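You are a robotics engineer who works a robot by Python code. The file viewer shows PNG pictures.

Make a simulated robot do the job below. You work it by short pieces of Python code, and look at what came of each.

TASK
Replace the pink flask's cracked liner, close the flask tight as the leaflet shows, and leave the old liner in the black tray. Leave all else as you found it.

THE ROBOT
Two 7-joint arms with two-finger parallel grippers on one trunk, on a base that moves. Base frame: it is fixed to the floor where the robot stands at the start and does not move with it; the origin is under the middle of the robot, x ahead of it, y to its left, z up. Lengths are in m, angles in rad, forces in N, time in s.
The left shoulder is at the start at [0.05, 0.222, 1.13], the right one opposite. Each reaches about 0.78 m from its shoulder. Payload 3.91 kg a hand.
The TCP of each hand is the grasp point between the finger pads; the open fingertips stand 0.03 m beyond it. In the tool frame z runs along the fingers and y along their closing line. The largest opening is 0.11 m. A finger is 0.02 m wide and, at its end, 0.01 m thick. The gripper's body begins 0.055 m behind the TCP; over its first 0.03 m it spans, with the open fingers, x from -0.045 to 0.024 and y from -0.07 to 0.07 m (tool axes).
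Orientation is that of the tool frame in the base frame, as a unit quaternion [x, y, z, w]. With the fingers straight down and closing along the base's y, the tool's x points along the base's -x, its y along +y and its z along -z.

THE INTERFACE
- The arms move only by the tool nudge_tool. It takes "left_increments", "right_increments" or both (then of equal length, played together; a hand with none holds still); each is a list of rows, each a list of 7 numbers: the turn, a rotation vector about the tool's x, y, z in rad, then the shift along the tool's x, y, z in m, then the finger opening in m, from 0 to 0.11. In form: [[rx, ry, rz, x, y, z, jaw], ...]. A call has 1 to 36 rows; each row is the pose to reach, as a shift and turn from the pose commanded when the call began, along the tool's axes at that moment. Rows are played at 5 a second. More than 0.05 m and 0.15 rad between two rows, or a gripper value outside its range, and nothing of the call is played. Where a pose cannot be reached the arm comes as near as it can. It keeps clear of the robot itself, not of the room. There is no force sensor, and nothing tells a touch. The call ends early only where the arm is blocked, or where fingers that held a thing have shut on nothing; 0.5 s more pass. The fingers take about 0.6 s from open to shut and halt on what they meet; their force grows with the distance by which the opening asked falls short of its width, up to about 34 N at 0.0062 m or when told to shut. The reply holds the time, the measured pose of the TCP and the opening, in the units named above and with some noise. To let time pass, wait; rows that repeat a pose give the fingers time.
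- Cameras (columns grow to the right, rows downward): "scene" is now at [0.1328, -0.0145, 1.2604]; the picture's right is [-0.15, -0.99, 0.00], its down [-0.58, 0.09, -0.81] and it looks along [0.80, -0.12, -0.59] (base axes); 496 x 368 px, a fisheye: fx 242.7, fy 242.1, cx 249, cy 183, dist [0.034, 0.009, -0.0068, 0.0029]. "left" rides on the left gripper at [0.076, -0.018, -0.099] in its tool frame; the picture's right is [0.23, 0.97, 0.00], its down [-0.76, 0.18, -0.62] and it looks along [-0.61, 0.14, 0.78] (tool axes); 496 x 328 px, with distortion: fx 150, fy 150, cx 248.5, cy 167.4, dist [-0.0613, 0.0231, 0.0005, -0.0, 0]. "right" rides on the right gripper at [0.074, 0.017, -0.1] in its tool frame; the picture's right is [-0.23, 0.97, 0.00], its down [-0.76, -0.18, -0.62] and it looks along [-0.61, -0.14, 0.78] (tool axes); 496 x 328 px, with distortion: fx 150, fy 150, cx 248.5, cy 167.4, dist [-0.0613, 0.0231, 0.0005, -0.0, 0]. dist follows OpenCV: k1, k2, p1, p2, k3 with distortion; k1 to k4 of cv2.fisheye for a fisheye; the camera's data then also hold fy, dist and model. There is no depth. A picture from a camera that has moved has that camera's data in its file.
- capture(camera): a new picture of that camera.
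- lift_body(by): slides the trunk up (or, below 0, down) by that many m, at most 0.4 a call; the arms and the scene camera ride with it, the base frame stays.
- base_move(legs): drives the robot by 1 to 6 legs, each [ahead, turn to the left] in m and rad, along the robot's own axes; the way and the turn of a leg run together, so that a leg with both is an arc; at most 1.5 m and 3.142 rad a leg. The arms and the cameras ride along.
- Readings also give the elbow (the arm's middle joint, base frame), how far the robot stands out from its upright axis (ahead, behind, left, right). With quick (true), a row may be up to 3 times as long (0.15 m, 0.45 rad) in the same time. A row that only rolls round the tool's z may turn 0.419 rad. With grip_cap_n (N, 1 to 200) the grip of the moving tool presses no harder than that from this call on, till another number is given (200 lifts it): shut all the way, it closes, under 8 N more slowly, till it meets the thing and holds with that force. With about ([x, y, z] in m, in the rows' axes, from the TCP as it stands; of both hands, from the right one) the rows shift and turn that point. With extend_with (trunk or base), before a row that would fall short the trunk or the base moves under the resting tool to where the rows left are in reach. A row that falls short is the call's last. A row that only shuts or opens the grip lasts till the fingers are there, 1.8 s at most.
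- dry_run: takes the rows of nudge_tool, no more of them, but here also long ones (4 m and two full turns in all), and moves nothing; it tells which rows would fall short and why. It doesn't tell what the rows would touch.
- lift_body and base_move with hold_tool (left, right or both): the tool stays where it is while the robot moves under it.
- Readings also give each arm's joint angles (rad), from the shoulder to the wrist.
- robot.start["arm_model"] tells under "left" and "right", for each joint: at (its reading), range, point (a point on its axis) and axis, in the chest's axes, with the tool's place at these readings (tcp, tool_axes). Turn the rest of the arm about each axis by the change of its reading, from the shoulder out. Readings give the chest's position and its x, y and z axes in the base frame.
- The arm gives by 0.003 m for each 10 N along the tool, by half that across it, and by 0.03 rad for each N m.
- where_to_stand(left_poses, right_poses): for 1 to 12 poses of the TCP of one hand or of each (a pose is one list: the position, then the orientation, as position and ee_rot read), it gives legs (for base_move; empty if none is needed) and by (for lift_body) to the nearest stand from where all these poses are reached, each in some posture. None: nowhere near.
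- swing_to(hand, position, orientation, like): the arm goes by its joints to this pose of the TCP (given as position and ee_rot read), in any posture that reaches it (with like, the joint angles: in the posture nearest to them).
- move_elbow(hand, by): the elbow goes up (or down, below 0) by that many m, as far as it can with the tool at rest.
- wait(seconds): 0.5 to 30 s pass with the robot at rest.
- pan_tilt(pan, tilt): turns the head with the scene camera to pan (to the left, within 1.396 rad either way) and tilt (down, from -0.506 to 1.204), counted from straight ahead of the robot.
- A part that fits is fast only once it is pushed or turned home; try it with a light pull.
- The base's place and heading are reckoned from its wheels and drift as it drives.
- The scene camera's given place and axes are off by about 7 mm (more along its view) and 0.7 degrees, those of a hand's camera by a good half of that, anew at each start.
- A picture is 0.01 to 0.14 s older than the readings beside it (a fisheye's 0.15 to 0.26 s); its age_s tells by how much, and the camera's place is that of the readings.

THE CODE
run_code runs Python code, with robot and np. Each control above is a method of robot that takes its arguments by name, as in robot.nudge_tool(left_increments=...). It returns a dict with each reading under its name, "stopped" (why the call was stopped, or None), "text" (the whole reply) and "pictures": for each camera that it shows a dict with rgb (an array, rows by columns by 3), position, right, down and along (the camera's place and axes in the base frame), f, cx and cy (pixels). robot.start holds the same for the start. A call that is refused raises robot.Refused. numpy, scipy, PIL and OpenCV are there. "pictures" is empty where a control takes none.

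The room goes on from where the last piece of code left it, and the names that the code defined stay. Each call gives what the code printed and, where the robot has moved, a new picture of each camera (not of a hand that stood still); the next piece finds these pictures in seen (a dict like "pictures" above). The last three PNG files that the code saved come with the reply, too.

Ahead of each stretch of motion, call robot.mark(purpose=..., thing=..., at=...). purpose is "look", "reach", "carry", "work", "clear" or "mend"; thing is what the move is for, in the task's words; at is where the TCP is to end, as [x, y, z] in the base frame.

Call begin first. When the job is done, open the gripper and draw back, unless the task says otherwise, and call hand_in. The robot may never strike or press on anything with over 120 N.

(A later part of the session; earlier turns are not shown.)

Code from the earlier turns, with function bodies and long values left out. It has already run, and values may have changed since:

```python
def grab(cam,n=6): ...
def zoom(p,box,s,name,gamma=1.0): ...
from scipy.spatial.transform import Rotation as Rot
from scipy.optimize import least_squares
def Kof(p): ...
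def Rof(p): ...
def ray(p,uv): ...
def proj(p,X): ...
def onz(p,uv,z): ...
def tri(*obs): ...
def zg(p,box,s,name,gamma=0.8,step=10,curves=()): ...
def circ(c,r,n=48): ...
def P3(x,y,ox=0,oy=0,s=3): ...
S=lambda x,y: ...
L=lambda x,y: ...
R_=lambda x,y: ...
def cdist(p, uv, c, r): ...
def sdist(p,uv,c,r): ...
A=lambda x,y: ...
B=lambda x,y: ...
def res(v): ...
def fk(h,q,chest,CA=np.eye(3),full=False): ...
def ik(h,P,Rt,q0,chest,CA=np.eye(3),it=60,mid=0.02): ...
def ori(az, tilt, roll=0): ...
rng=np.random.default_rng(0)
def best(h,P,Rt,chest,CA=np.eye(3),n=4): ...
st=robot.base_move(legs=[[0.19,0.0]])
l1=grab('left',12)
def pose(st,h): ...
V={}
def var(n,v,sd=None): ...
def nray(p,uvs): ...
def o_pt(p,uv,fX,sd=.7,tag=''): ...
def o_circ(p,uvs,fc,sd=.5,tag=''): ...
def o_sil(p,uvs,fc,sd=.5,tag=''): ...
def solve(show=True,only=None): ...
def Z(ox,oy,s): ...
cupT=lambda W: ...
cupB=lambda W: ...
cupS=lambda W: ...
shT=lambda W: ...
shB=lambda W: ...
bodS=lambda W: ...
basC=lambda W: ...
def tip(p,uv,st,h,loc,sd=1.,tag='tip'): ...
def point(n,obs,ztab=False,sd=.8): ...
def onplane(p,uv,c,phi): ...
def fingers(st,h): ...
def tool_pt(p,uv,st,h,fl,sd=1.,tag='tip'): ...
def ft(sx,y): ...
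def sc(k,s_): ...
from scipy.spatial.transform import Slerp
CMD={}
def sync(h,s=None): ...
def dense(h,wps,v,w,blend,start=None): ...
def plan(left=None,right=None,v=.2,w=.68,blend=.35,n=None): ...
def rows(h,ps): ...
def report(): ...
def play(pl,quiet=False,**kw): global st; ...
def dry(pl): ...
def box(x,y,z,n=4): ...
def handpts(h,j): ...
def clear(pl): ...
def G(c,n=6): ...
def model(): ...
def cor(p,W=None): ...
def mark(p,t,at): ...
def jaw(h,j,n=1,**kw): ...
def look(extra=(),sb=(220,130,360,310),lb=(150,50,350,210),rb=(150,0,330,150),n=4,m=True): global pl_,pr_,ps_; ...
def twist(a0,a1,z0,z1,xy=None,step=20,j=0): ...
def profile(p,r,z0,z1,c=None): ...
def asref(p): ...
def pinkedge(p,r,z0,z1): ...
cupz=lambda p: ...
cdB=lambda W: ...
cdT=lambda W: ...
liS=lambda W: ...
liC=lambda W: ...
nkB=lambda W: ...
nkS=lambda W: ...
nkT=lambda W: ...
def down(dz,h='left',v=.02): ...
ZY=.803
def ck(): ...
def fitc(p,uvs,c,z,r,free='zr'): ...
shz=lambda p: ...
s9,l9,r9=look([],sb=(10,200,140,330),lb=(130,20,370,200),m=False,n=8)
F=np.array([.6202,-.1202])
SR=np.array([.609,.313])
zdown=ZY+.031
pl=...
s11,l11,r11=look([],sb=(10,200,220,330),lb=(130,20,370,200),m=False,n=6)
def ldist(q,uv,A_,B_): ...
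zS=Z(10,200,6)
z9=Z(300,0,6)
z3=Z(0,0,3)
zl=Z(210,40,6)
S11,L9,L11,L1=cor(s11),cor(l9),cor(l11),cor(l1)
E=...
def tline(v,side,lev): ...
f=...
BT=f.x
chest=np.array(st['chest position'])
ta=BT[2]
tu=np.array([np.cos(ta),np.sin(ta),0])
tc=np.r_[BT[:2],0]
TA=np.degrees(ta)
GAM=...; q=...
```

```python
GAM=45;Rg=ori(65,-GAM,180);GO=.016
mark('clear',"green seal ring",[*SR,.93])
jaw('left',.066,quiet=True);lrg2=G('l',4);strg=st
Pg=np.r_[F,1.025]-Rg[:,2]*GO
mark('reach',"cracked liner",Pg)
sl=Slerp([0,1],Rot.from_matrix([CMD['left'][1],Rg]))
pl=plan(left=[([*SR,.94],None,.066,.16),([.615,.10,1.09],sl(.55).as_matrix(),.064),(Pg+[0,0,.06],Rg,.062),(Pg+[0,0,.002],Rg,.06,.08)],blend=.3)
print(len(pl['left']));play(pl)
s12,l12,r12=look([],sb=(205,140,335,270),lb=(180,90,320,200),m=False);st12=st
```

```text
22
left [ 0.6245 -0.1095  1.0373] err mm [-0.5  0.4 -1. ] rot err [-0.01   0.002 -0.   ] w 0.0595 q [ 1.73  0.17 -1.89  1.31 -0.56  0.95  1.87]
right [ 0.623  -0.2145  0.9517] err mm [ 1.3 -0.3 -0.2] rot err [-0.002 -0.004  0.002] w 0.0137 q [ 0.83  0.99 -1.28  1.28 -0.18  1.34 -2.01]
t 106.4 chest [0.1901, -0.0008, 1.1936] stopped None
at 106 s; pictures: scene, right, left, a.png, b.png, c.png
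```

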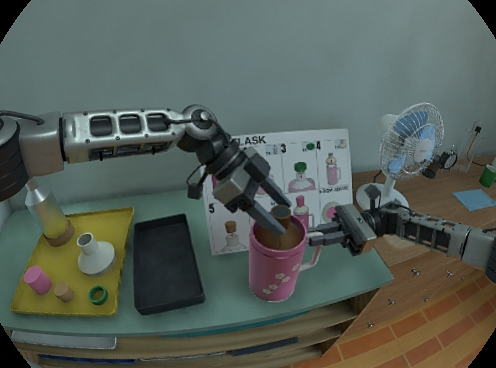

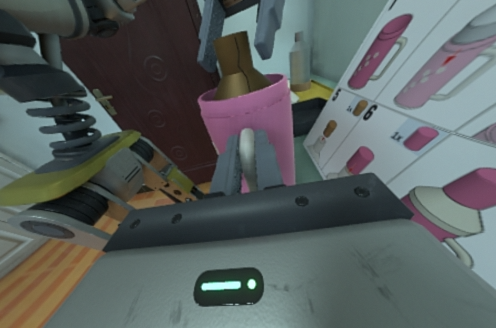

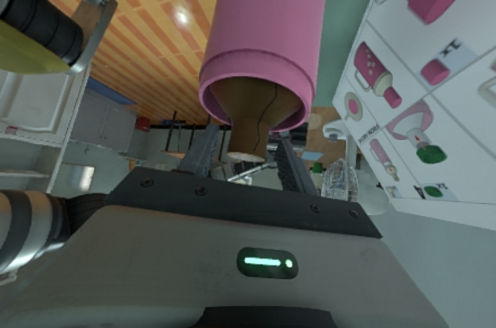

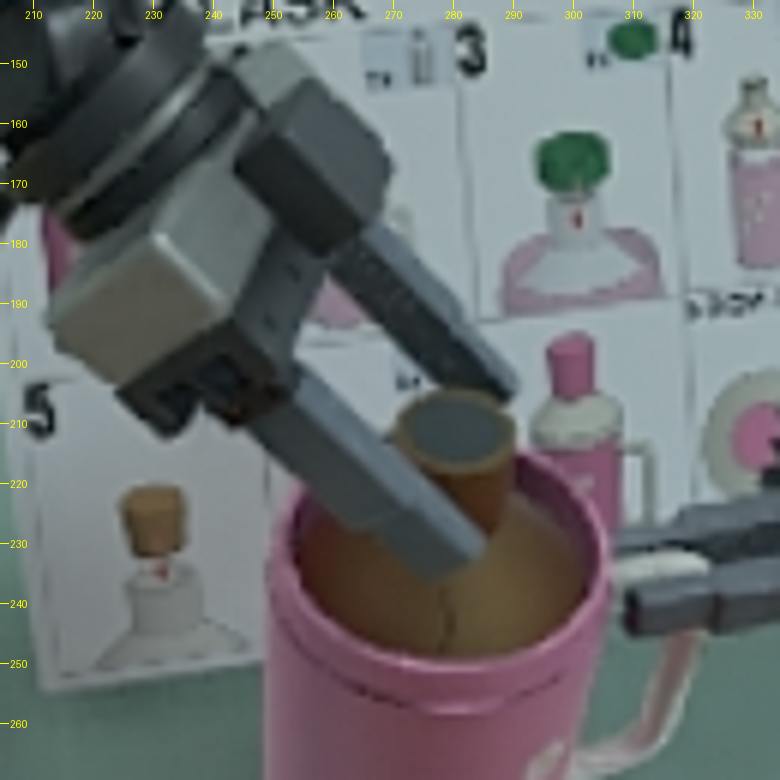

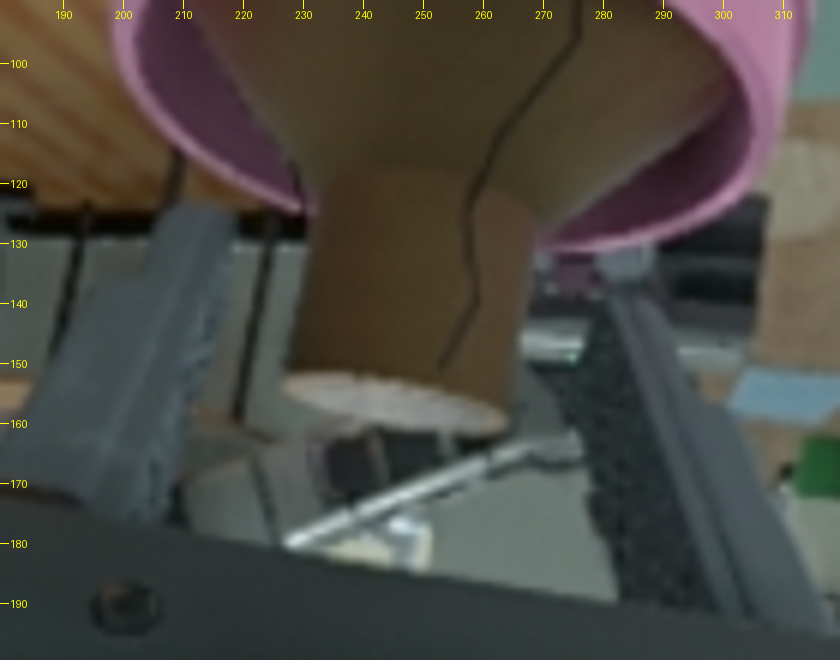

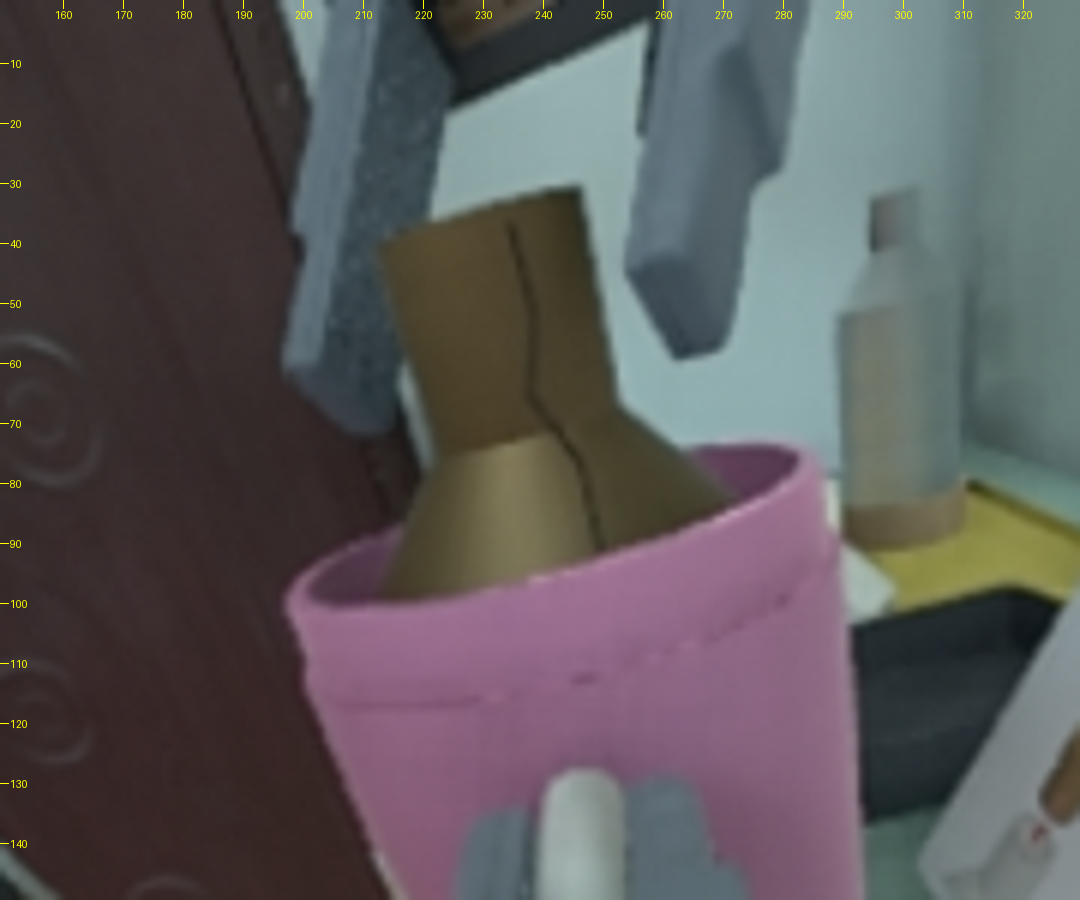

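```python
jaw('left',0,grip_cap_n=20);oldGrip=pose(st,'left');P0=CMD['left'][0].copy()
mark('work',"cracked liner",P0+[0,0,.21])
play(plan(left=[(P0+[0,0,.015],)],v=.025))
e=st['left_position']-CMD['left'][0]
p=G('r',3);zg(cor(p),(150,0,330,150),4,'b.png')
if abs(e[2])<.004 and st['right_position'][2]<.954 and st['left_width']>.03:
    play(plan(left=[(P0+[0,0,.212],)],v=.09))
s13,l13,r13=G('s'),G('l'),G('r');st13=st
zg(cor(s13),(220,70,350,310),5,'a.png');zg(cor(r13),(150,0,330,150),6,'c.png')
```

```text
left [ 0.6243 -0.1095  1.0383] err mm [-0.7  0.4 -0. ] rot err [-0.007  0.001 -0.   ] w 0.0353 q [ 1.74  0.17 -1.89  1.31 -0.56  0.95  1.87]
right [ 0.623  -0.2145  0.9517] err mm [ 1.3 -0.3 -0.2] rot err [-0.003 -0.005  0.001] w 0.0137 q [ 0.83  0.99 -1.28  1.28 -0.18  1.34 -2.01]
t 107.8 chest [0.1901, -0.0008, 1.1936] stopped None
left [ 0.6253 -0.1097  1.0545] err mm [0.3 0.2 1.2] rot err [-0.007  0.003 -0.004] w 0.0353 q [ 1.76  0.17 -1.88  1.31 -0.55  0.97  1.89]
right [ 0.623  -0.2145  0.9517] err mm [ 1.3 -0.3 -0.2] rot err [-0.002 -0.004  0.004] w 0.0137 q [ 0.83  0.99 -1.28  1.28 -0.18  1.34 -2.01]
t 109.1 chest [0.1902, -0.0008, 1.1936] stopped None
left [ 0.6249 -0.109   1.2506] err mm [-0.1  0.9  0.3] rot err [-0.004  0.001  0.001] w 0.0353 q [ 2.06  0.12 -1.72  1.07 -0.42  1.33  2.06]
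right [ 0.6231 -0.2145  0.9517] err mm [ 1.4 -0.3 -0.2] rot err [-0.002 -0.004  0.002] w 0.0137 q [ 0.83  0.99 -1.28  1.28 -0.18  1.34 -2.01]
t 112.0 chest [0.1902, -0.0008, 1.1935] stopped None
at 112 s; pictures: scene, right, left, b.png, a.png, c.png
```

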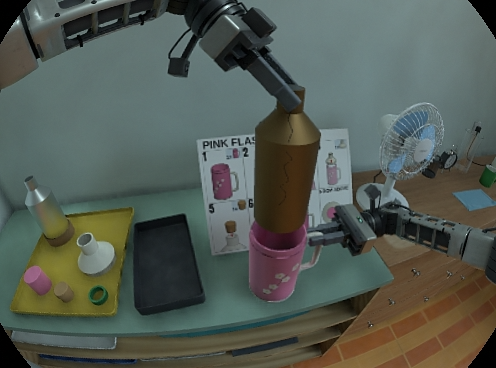

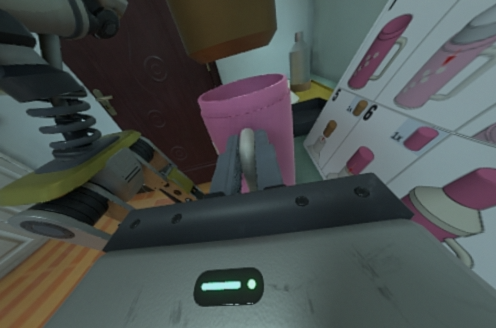

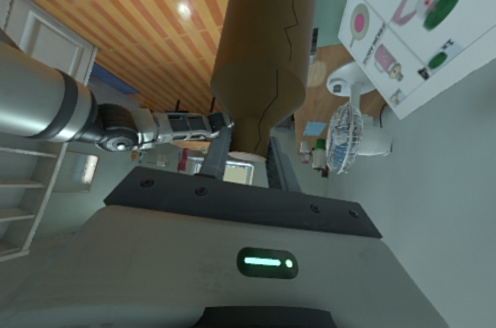

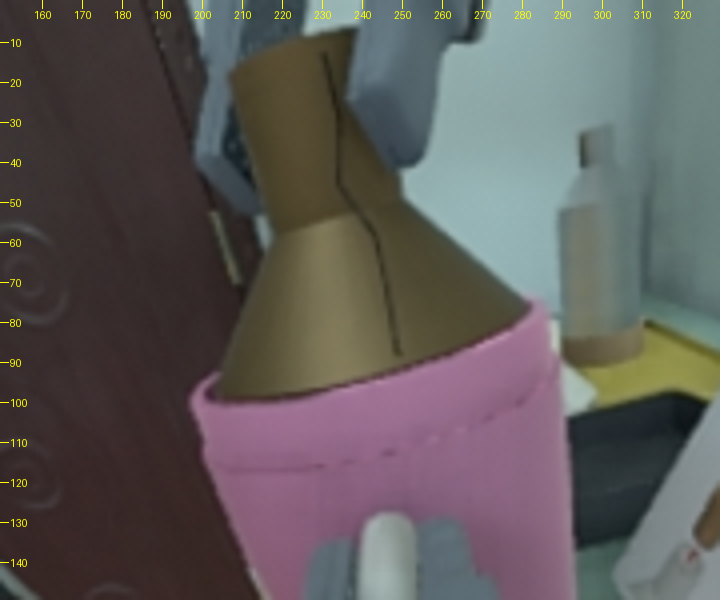

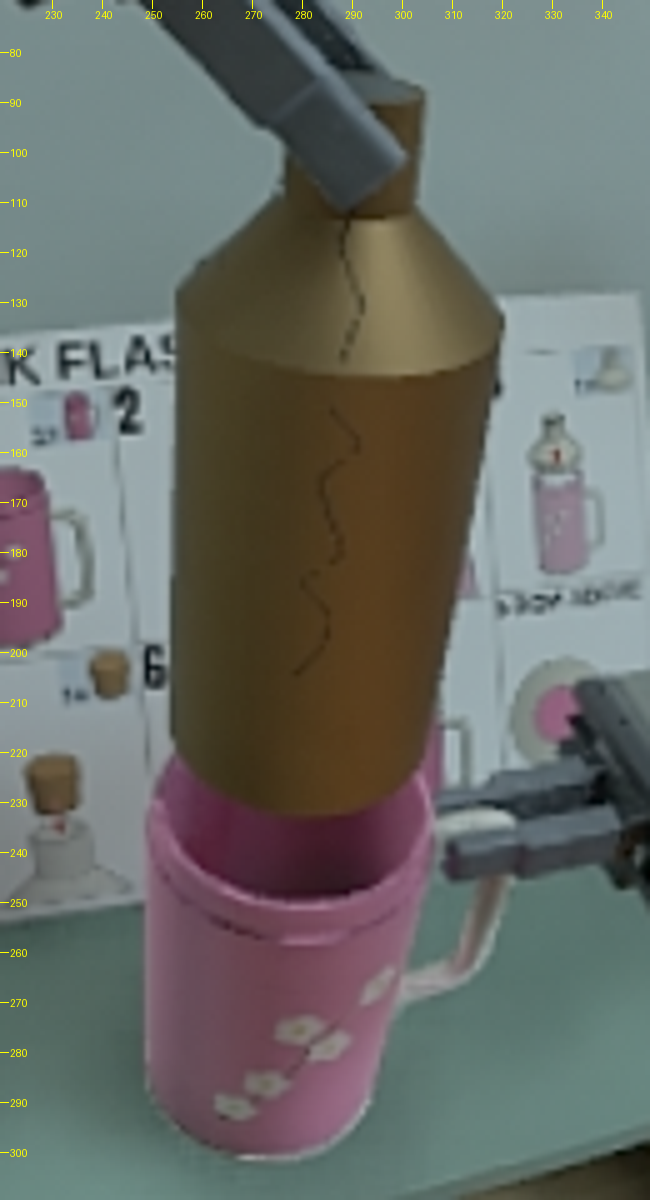

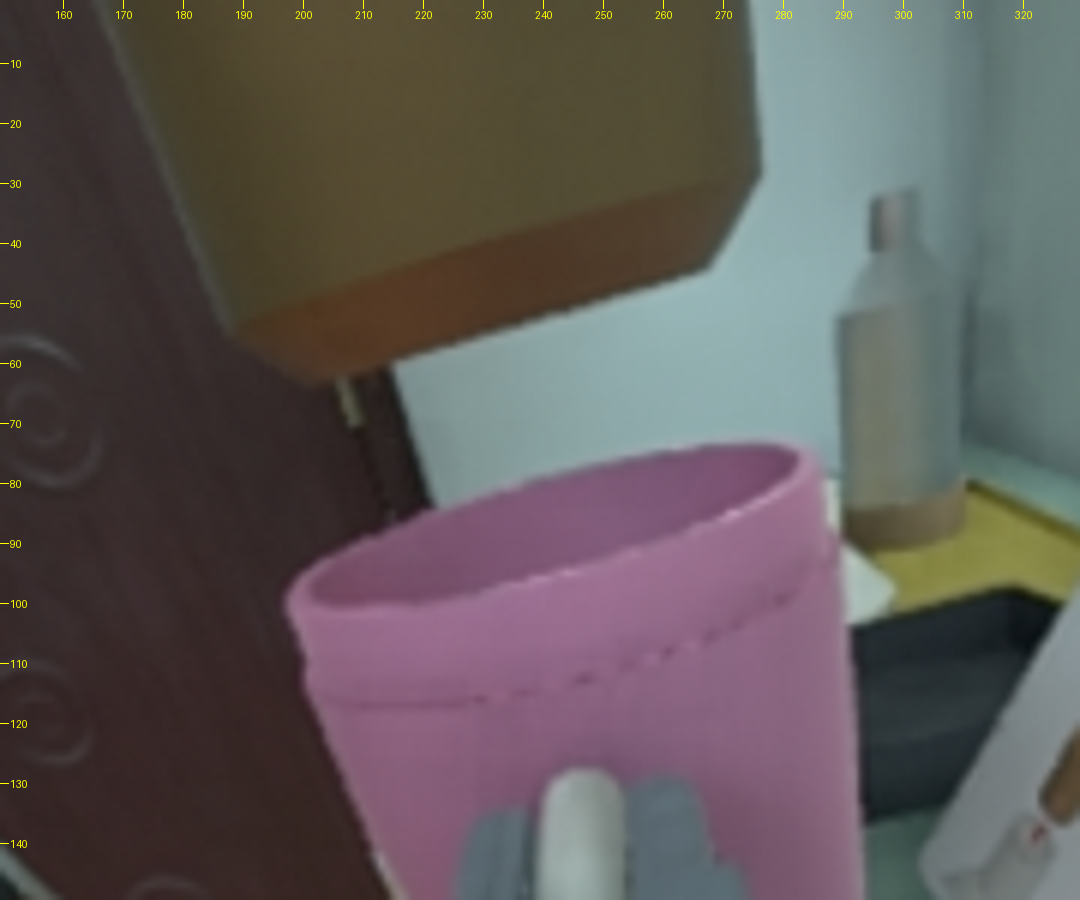

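```python
z=Z(150,0,6);a=fitc(asref(r13),z((305,385),(710,267)),F,1.022,.036,'zr');b=fitc(asref(r13),z((228,333),(762,175),(480,240)),F,1.034,.046,'xzr');print(a,b)
Pt,Rt=pose(st,'left');zb=a[0]['z'];LLEN=1.0363-(zb-(Pt[2]-oldGrip[0][2]));print('length',LLEN)
Bt=Rg.T@(np.r_[F,zb]-Pt)   # foot centre in the tool frame
def lay(th,s_,gap,az=None):
    az=TA if az is None else az;t=np.radians(th);low=max(.036*np.sin(t),.0462*np.sin(t)-.012*np.cos(t))
    Rm=ori(az,th-GAM,180);Bc=tc+tu*s_+[0,0,.804+low+gap];return Bc-Rm@Bt,Rm
def linpts():
    o=[]
    for r,h in [(.0,0),(.012,0),(.024,0),(.036,0),(.046,.012),(.046,.05),(.046,.1),(.046,.165),(.0175,.197),(.0175,.227)]: o.append(circ((0,0,h),r,24))
    return np.concatenate(o)@Rg+Bt
def traychk(ps):
    for p,r,j in ps:
        X=np.r_[p+linpts()@r.T,p+handpts('left',.055)@r.T];u=(X-tc)@tu;w=(X-tc)@np.array([-tu[1],tu[0],0]);d=np.maximum(np.abs(u)-.137,np.abs(w)-.077)
        wall=np.hypot(np.maximum(np.abs(d)-.003,0),np.maximum(X[:,2]-.838,0)).min();fl=np.hypot(np.maximum(np.linalg.norm(X[:,:2]-F,axis=1)-.055,0),np.maximum(X[:,2]-.991,0)).min()
        print('%.3f/%.3f/%.3f'%(wall,X[:,2].min()-.804,fl),end=' ')
    print()
R1_=ori(45,-GAM+3,180)
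pl=plan(left=[(np.array([.665,.04,1.015])-R1_@Bt,R1_),lay(20,.02,.07),lay(50,.075,.012)],v=.15,w=.55,blend=.4)
traychk(pl['left']);traychk([(*lay(t,s_,g),0) for t,s_,g in [(60,.088,.01),(70,.1,.009),(80,.108,.008),(90,.113,.006)]]);dry(pl)
```

```text
({'z': np.float64(1.0214), 'r': np.float64(0.0437)}, array([0., 0.])) ({'x': np.float64(5.3583), 'z': np.float64(2.639), 'r': np.float64(33.2745)}, array([ 1.,  1., -2.]))
length 0.22719999999999985
0.215/0.216/0.029 0.201/0.215/0.028 0.190/0.213/0.026 0.182/0.212/0.029 0.176/0.208/0.046 0.165/0.198/0.064 0.149/0.183/0.084 0.130/0.164/0.105 0.109/0.142/0.120 0.090/0.120/0.135 0.074/0.099/0.147 0.062/0.080/0.158 0.053/0.061/0.159 0.044/0.046/0.159 0.037/0.033/0.154 0.033/0.023/0.149 0.030/0.015/0.135 0.030/0.012/0.129 
0.030/0.010/0.118 0.031/0.009/0.114 0.029/0.008/0.114 0.020/0.006/0.114 
every row is in reach
at 112 s; pictures: scene
```

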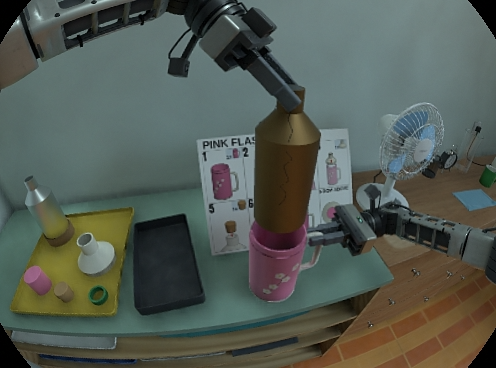

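```python
mark('carry',"cracked liner",lay(90,.113,0)[0])
play(pl,grip_cap_n=25)
def held(): P,Rm=pose(st,'left');return [P+linpts()@Rm.T]
look(held(),sb=(100,150,230,330),lb=(170,0,340,190),rb=(200,0,380,150),m=False);
```

```text
left [0.6176 0.1251 0.999 ] err mm [-0.3  0.1 -1.3] rot err [-0.004  0.004 -0.003] w 0.0353 q [ 1.92  0.6  -2.02  1.9  -1.44  1.24  1.41]
right [ 0.6231 -0.2144  0.9517] err mm [ 1.4 -0.2 -0.2] rot err [-0.002 -0.004  0.002] w 0.0137 q [ 0.83  0.99 -1.28  1.29 -0.18  1.34 -2.01]
t 116.2 chest [0.1905, -0.0012, 1.1923] stopped None
at 116 s; pictures: scene, right, left, a.png, b.png, c.png
```

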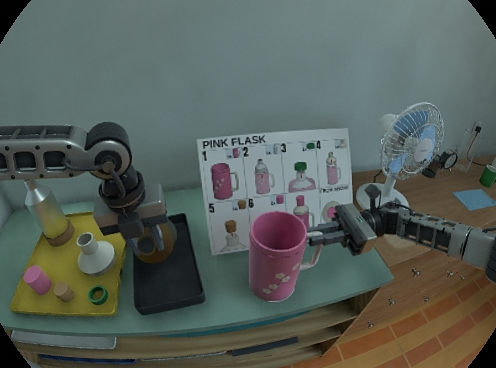

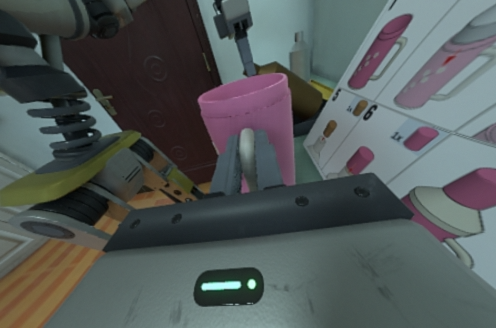

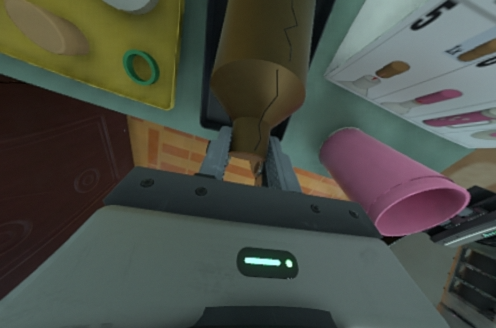

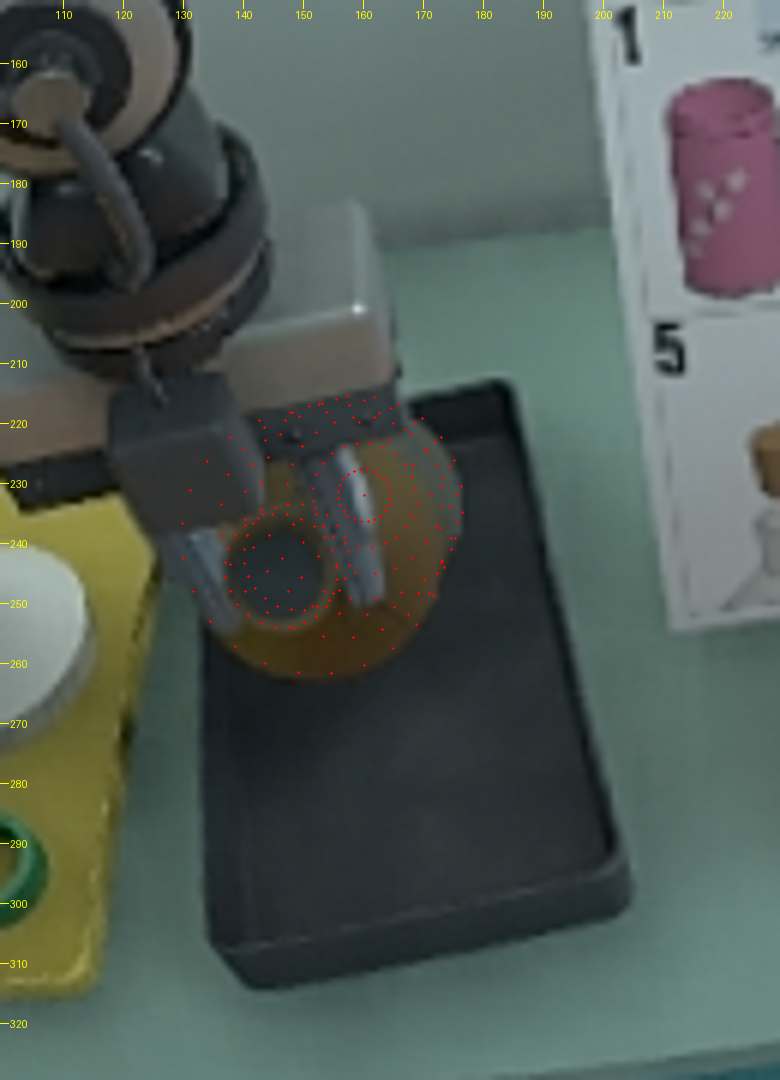

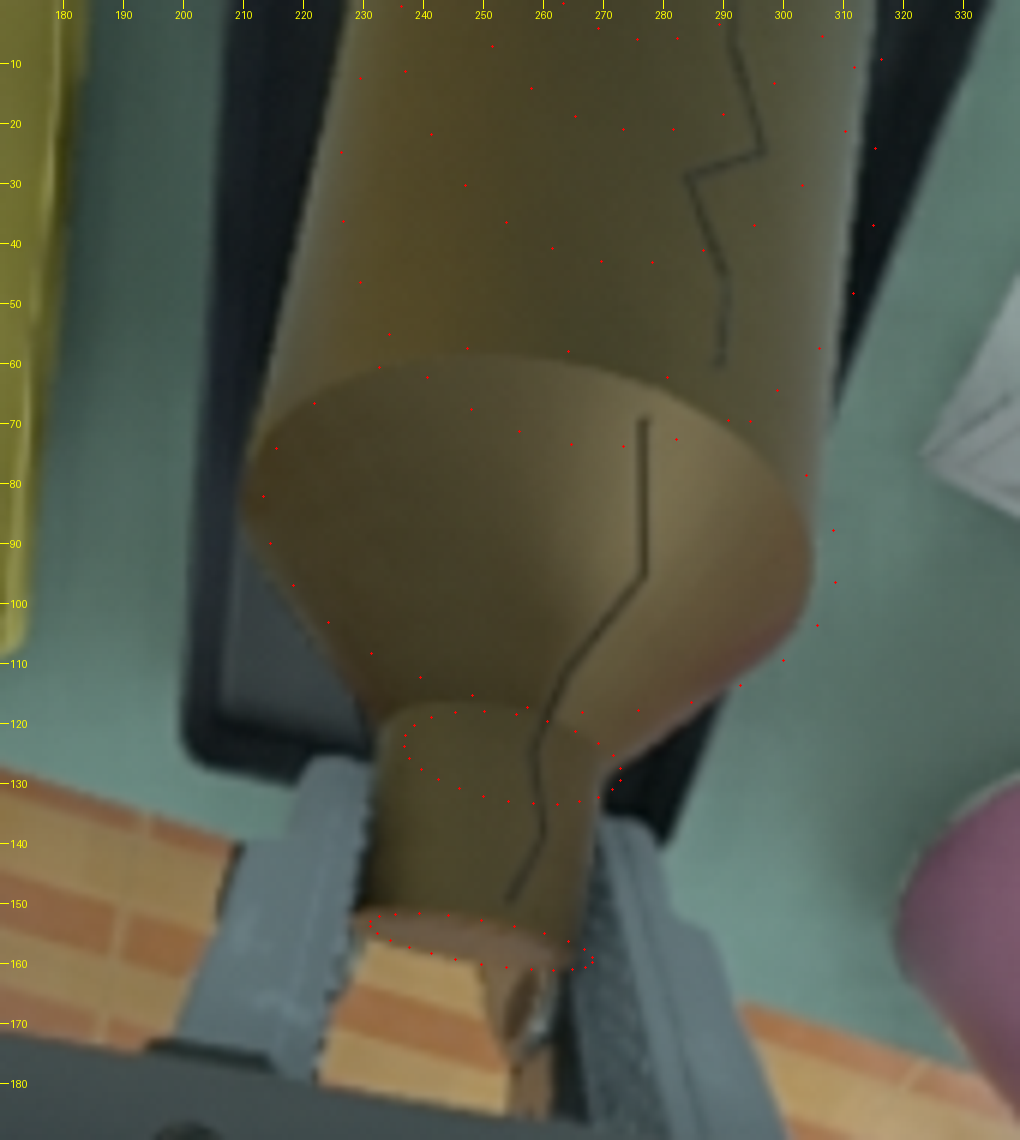

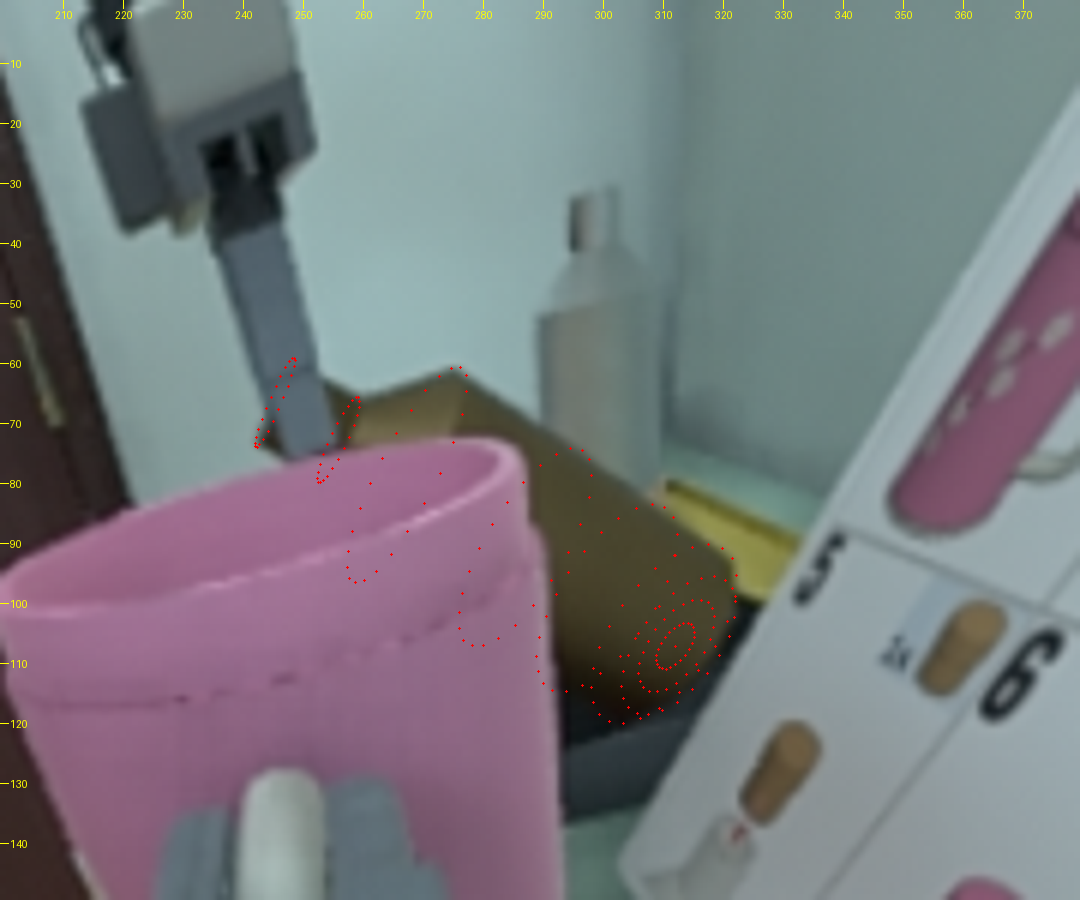

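```python
pl=plan(left=[lay(*a) for a in [(60,.088,.011),(70,.1,.010),(80,.108,.009),(90,.113,.008)]],v=.09,w=.4,blend=.2)
if play(pl):
    for k in range(4):
        if down(.007 if k==0 else .003)<(.004 if k==0 else .0017):break
look(held(),sb=(100,180,230,330),lb=(170,0,340,190),rb=(200,0,380,150),m=False);report()
```

```text
left [0.5946 0.1179 0.8697] err mm [-0.3 -2.8 -0.6] rot err [-0.005 -0.005  0.005] w 0.0353 q [ 1.58  0.35 -2.36  2.13 -2.7   1.44  2.4 ]
right [ 0.623  -0.2143  0.9517] err mm [ 1.3 -0.1 -0.2] rot err [-0.001 -0.003  0.001] w 0.0137 q [ 0.83  0.98 -1.28  1.28 -0.18  1.34 -2.02]
t 118.6 chest [0.1894, -0.0004, 1.1961] stopped None
asked 7.0 moved 6.6 mm [0.5939, 0.1191, 0.8631] err [-1.  -1.6 -0.2] w 0.0353
asked 3.0 moved 1.9 mm [0.5954, 0.1193, 0.8612] err [ 0.5 -1.4  0.9] w 0.0351
asked 3.0 moved 0.3 mm [0.5954, 0.1194, 0.8609] err [ 0.5 -1.3  3.6] w 0.0351
left [0.5954 0.1194 0.8609] err mm [ 0.5 -1.3  3.6] rot err [-0.006 -0.009  0.005] w 0.0351 q [ 1.56  0.35 -2.37  2.1  -2.73  1.44  2.4 ]
right [ 0.6225 -0.2146  0.9517] err mm [ 0.8 -0.4 -0.2] rot err [-0.002 -0.004  0.002] w 0.0137 q [ 0.83  0.98 -1.28  1.28 -0.18  1.34 -2.02]
t 120.3 chest [0.1894, -0.0019, 1.1961] stopped None
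at 120 s; pictures: scene, right, left, a.png, b.png, c.png
```

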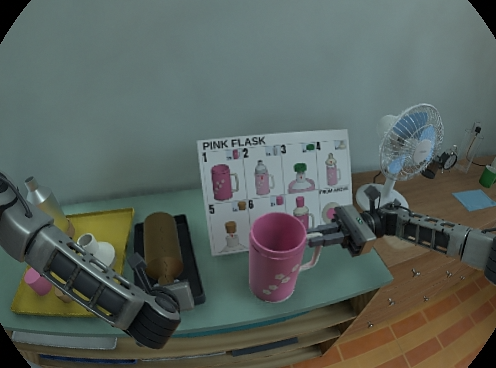

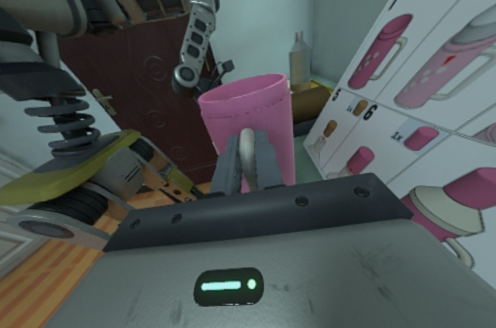

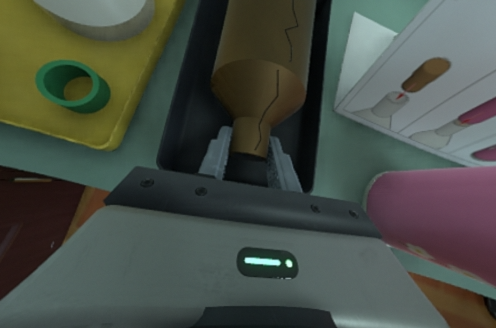

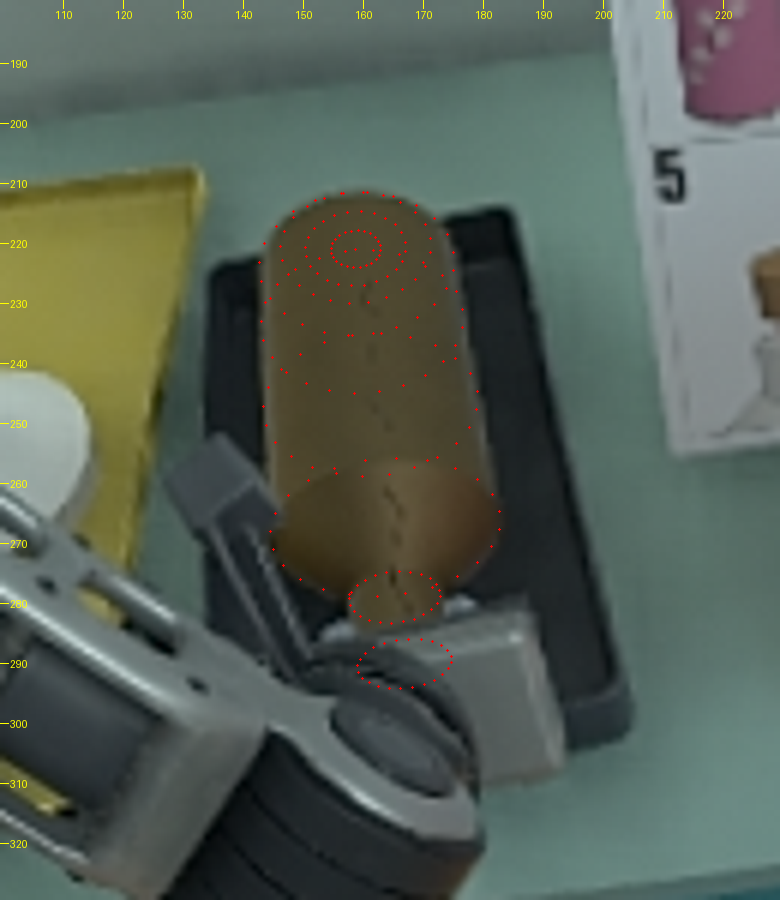

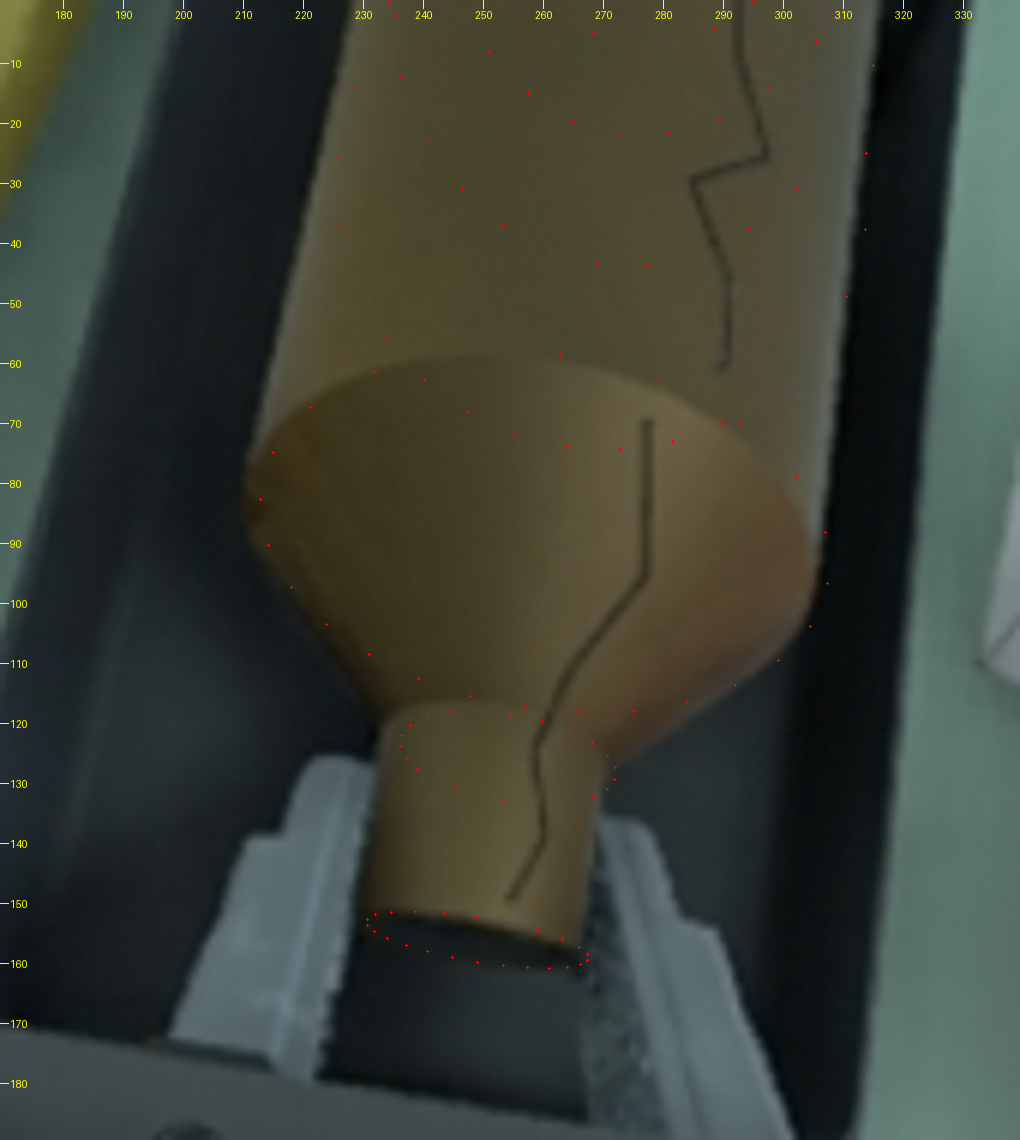

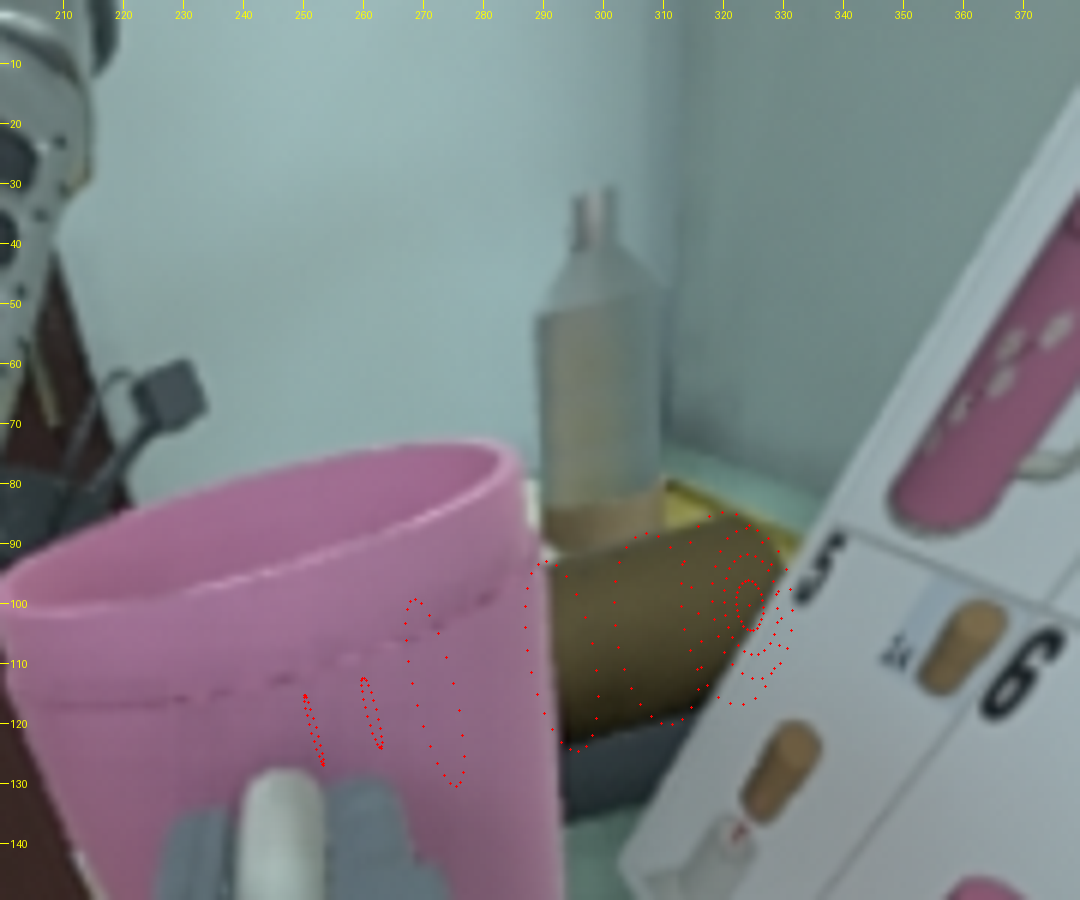

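```python
P0,R0,_=CMD['left']
mark('clear',"cracked liner",P0+[-.03,0,.08])
play({'left':[(P0+[0,0,.002],R0,.034),(P0+[0,0,.003],R0,.038),(P0+[0,0,.003],R0,.044),(P0+[0,0,.003],R0,.056)]},quiet=True)
N=V['N'].copy();Rn=ori(25,45,180);Pn=np.r_[N,1.021]-Rn[:,2]*GO
mark('reach',"new liner",Pn)
pl=plan(left=[(P0+[-.015,0,.075],R0,.062,.1),([.66,.28,1.06],ori(17,45,180),.065),(Pn-Rn[:,2]*.055,Rn,.068)],blend=.35)
play(pl)
def nl(c=None):
    c=N if c is None else c;return [circ((*c,1.032),.0175),circ((*c,1.002),.0175),circ((*c,.970),.046)]
s14,l14,r14=look(nl(),sb=(0,140,210,330),lb=(190,80,310,200),rb=(240,0,340,110),m=False);st14=st
zg(cor(l14),(200,90,300,195),10,'b.png',step=5,curves=nl())
```

```text
left [0.7853 0.5108 1.0671] err mm [ 0.6  2.2 -4.1] rot err [-0.004  0.003 -0.001] w 0.0685 q [ 1.98  1.12 -2.14  1.34 -1.92  0.82  0.86]
right [ 0.623  -0.2144  0.9517] err mm [ 1.3 -0.2 -0.2] rot err [-0.002 -0.004  0.002] w 0.0137 q [ 0.84  0.99 -1.29  1.28 -0.18  1.34 -2.02]
t 125.2 chest [0.1911, -0.0014, 1.1925] stopped None
at 125 s; pictures: scene, right, left, a.png, c.png, b.png
```

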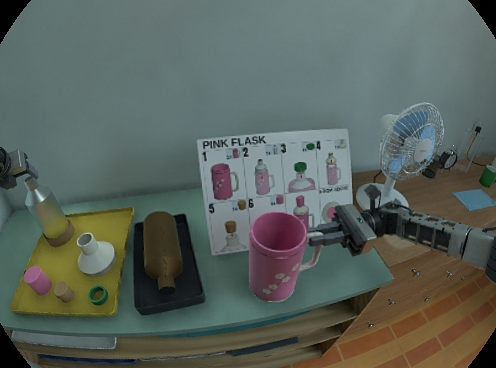

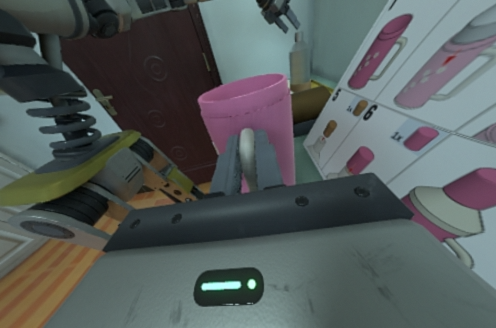

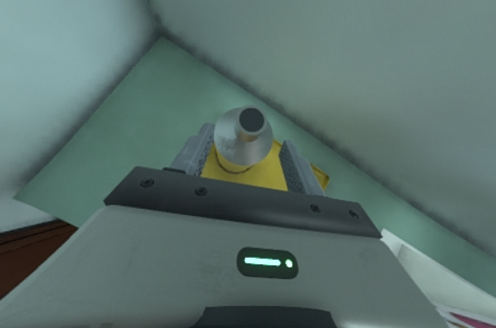

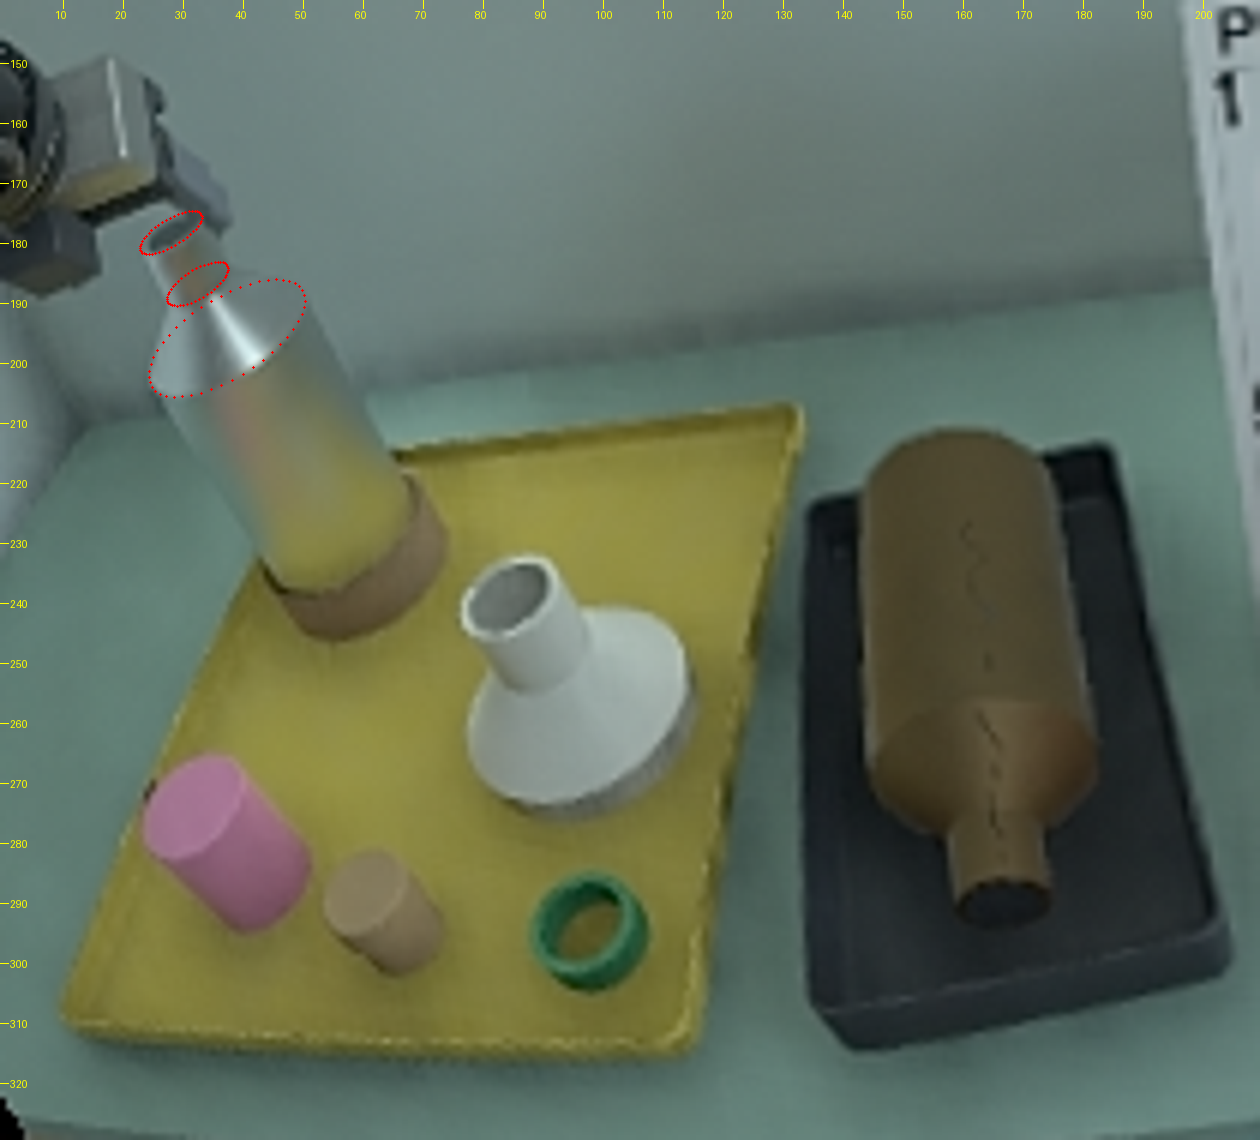

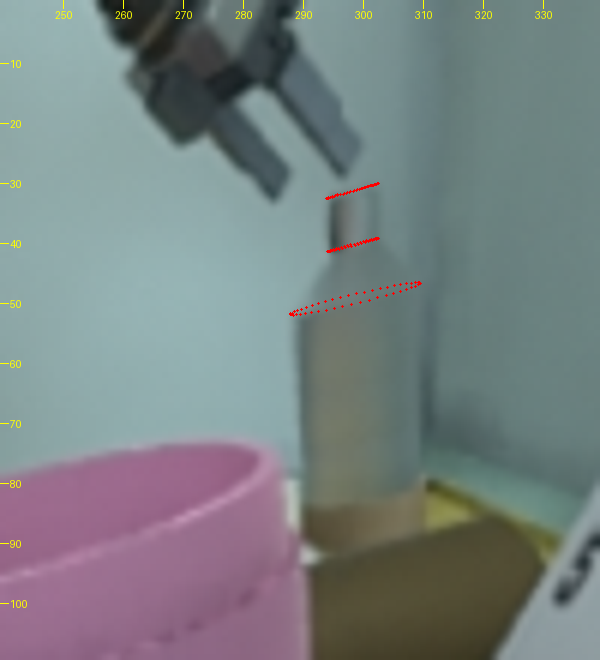

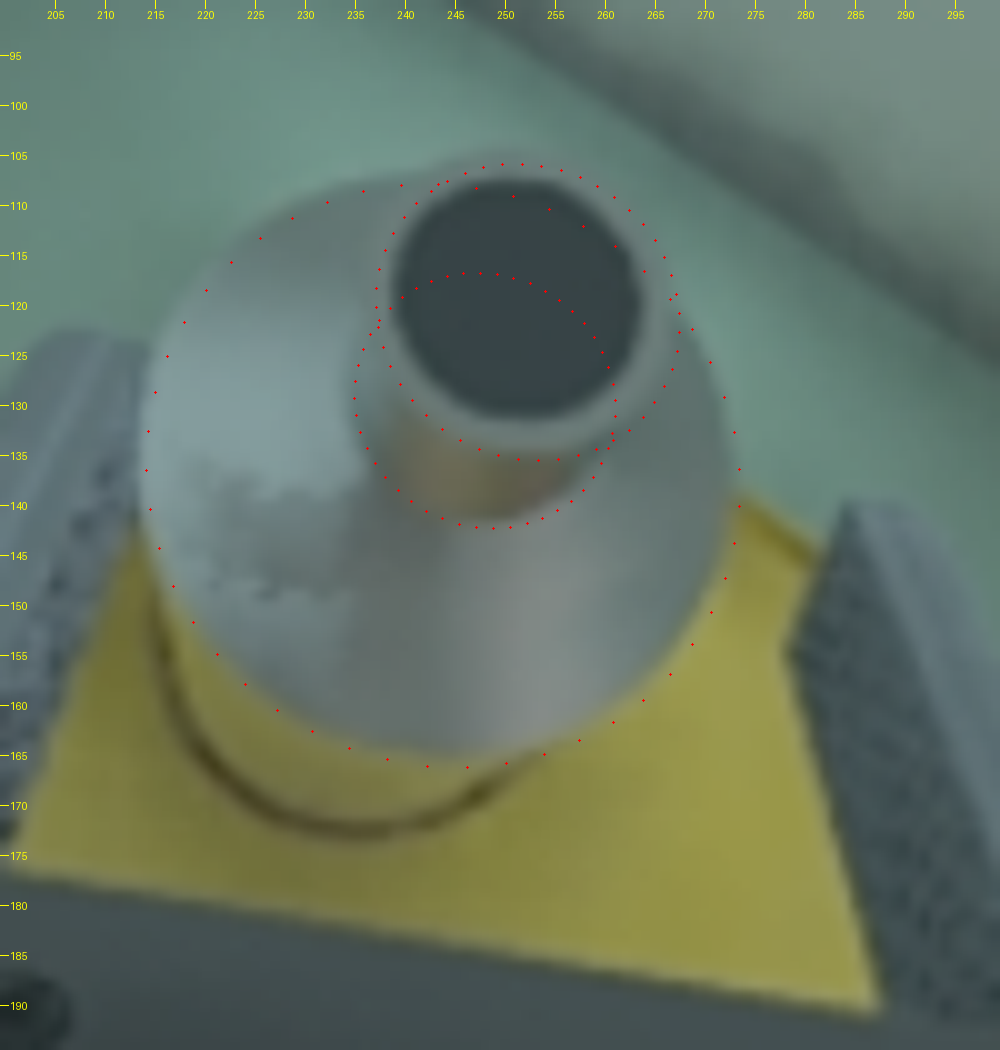

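```python
N=N+[.001,.0005];Pn=np.r_[N,1.0225]-Rn[:,2]*GO
play(plan(left=[(Pn,Rn,.056)],v=.06))
e=np.array(st['left_position'])-Pn
if e[2]<-.003: play(plan(left=[(Pn-[0,0,e[2]+.0015],)],v=.02))
jaw('left',0,grip_cap_n=25);newGrip=pose(st,'left');lng=G('l',4)
look(nl(),sb=(0,140,110,260),lb=(190,80,310,200),rb=(240,0,340,110),m=False);
```

```text
left [0.8196 0.5264 1.0319] err mm [-1.4  0.9 -1.9] rot err [-0.006  0.006  0.001] w 0.056 q [ 1.81  0.98 -2.11  1.08 -1.8   0.69  0.76]
right [ 0.623  -0.2144  0.9517] err mm [ 1.3 -0.2 -0.2] rot err [-0.003 -0.005  0.005] w 0.0137 q [ 0.84  0.99 -1.29  1.28 -0.18  1.34 -2.02]
t 126.7 chest [0.1911, -0.0014, 1.1925] stopped None
left [0.8197 0.5268 1.0321] err mm [-1.3  1.3 -1.7] rot err [-0.005  0.007 -0.001] w 0.0355 q [ 1.81  0.98 -2.11  1.08 -1.8   0.69  0.75]
right [ 0.623  -0.2144  0.9517] err mm [ 1.3 -0.2 -0.2] rot err [-0.002 -0.004  0.004] w 0.0137 q [ 0.84  0.99 -1.29  1.28 -0.18  1.34 -2.02]
t 128.3 chest [0.1911, -0.0014, 1.1925] stopped None
at 128 s; pictures: scene, right, left, a.png, b.png, c.png
```

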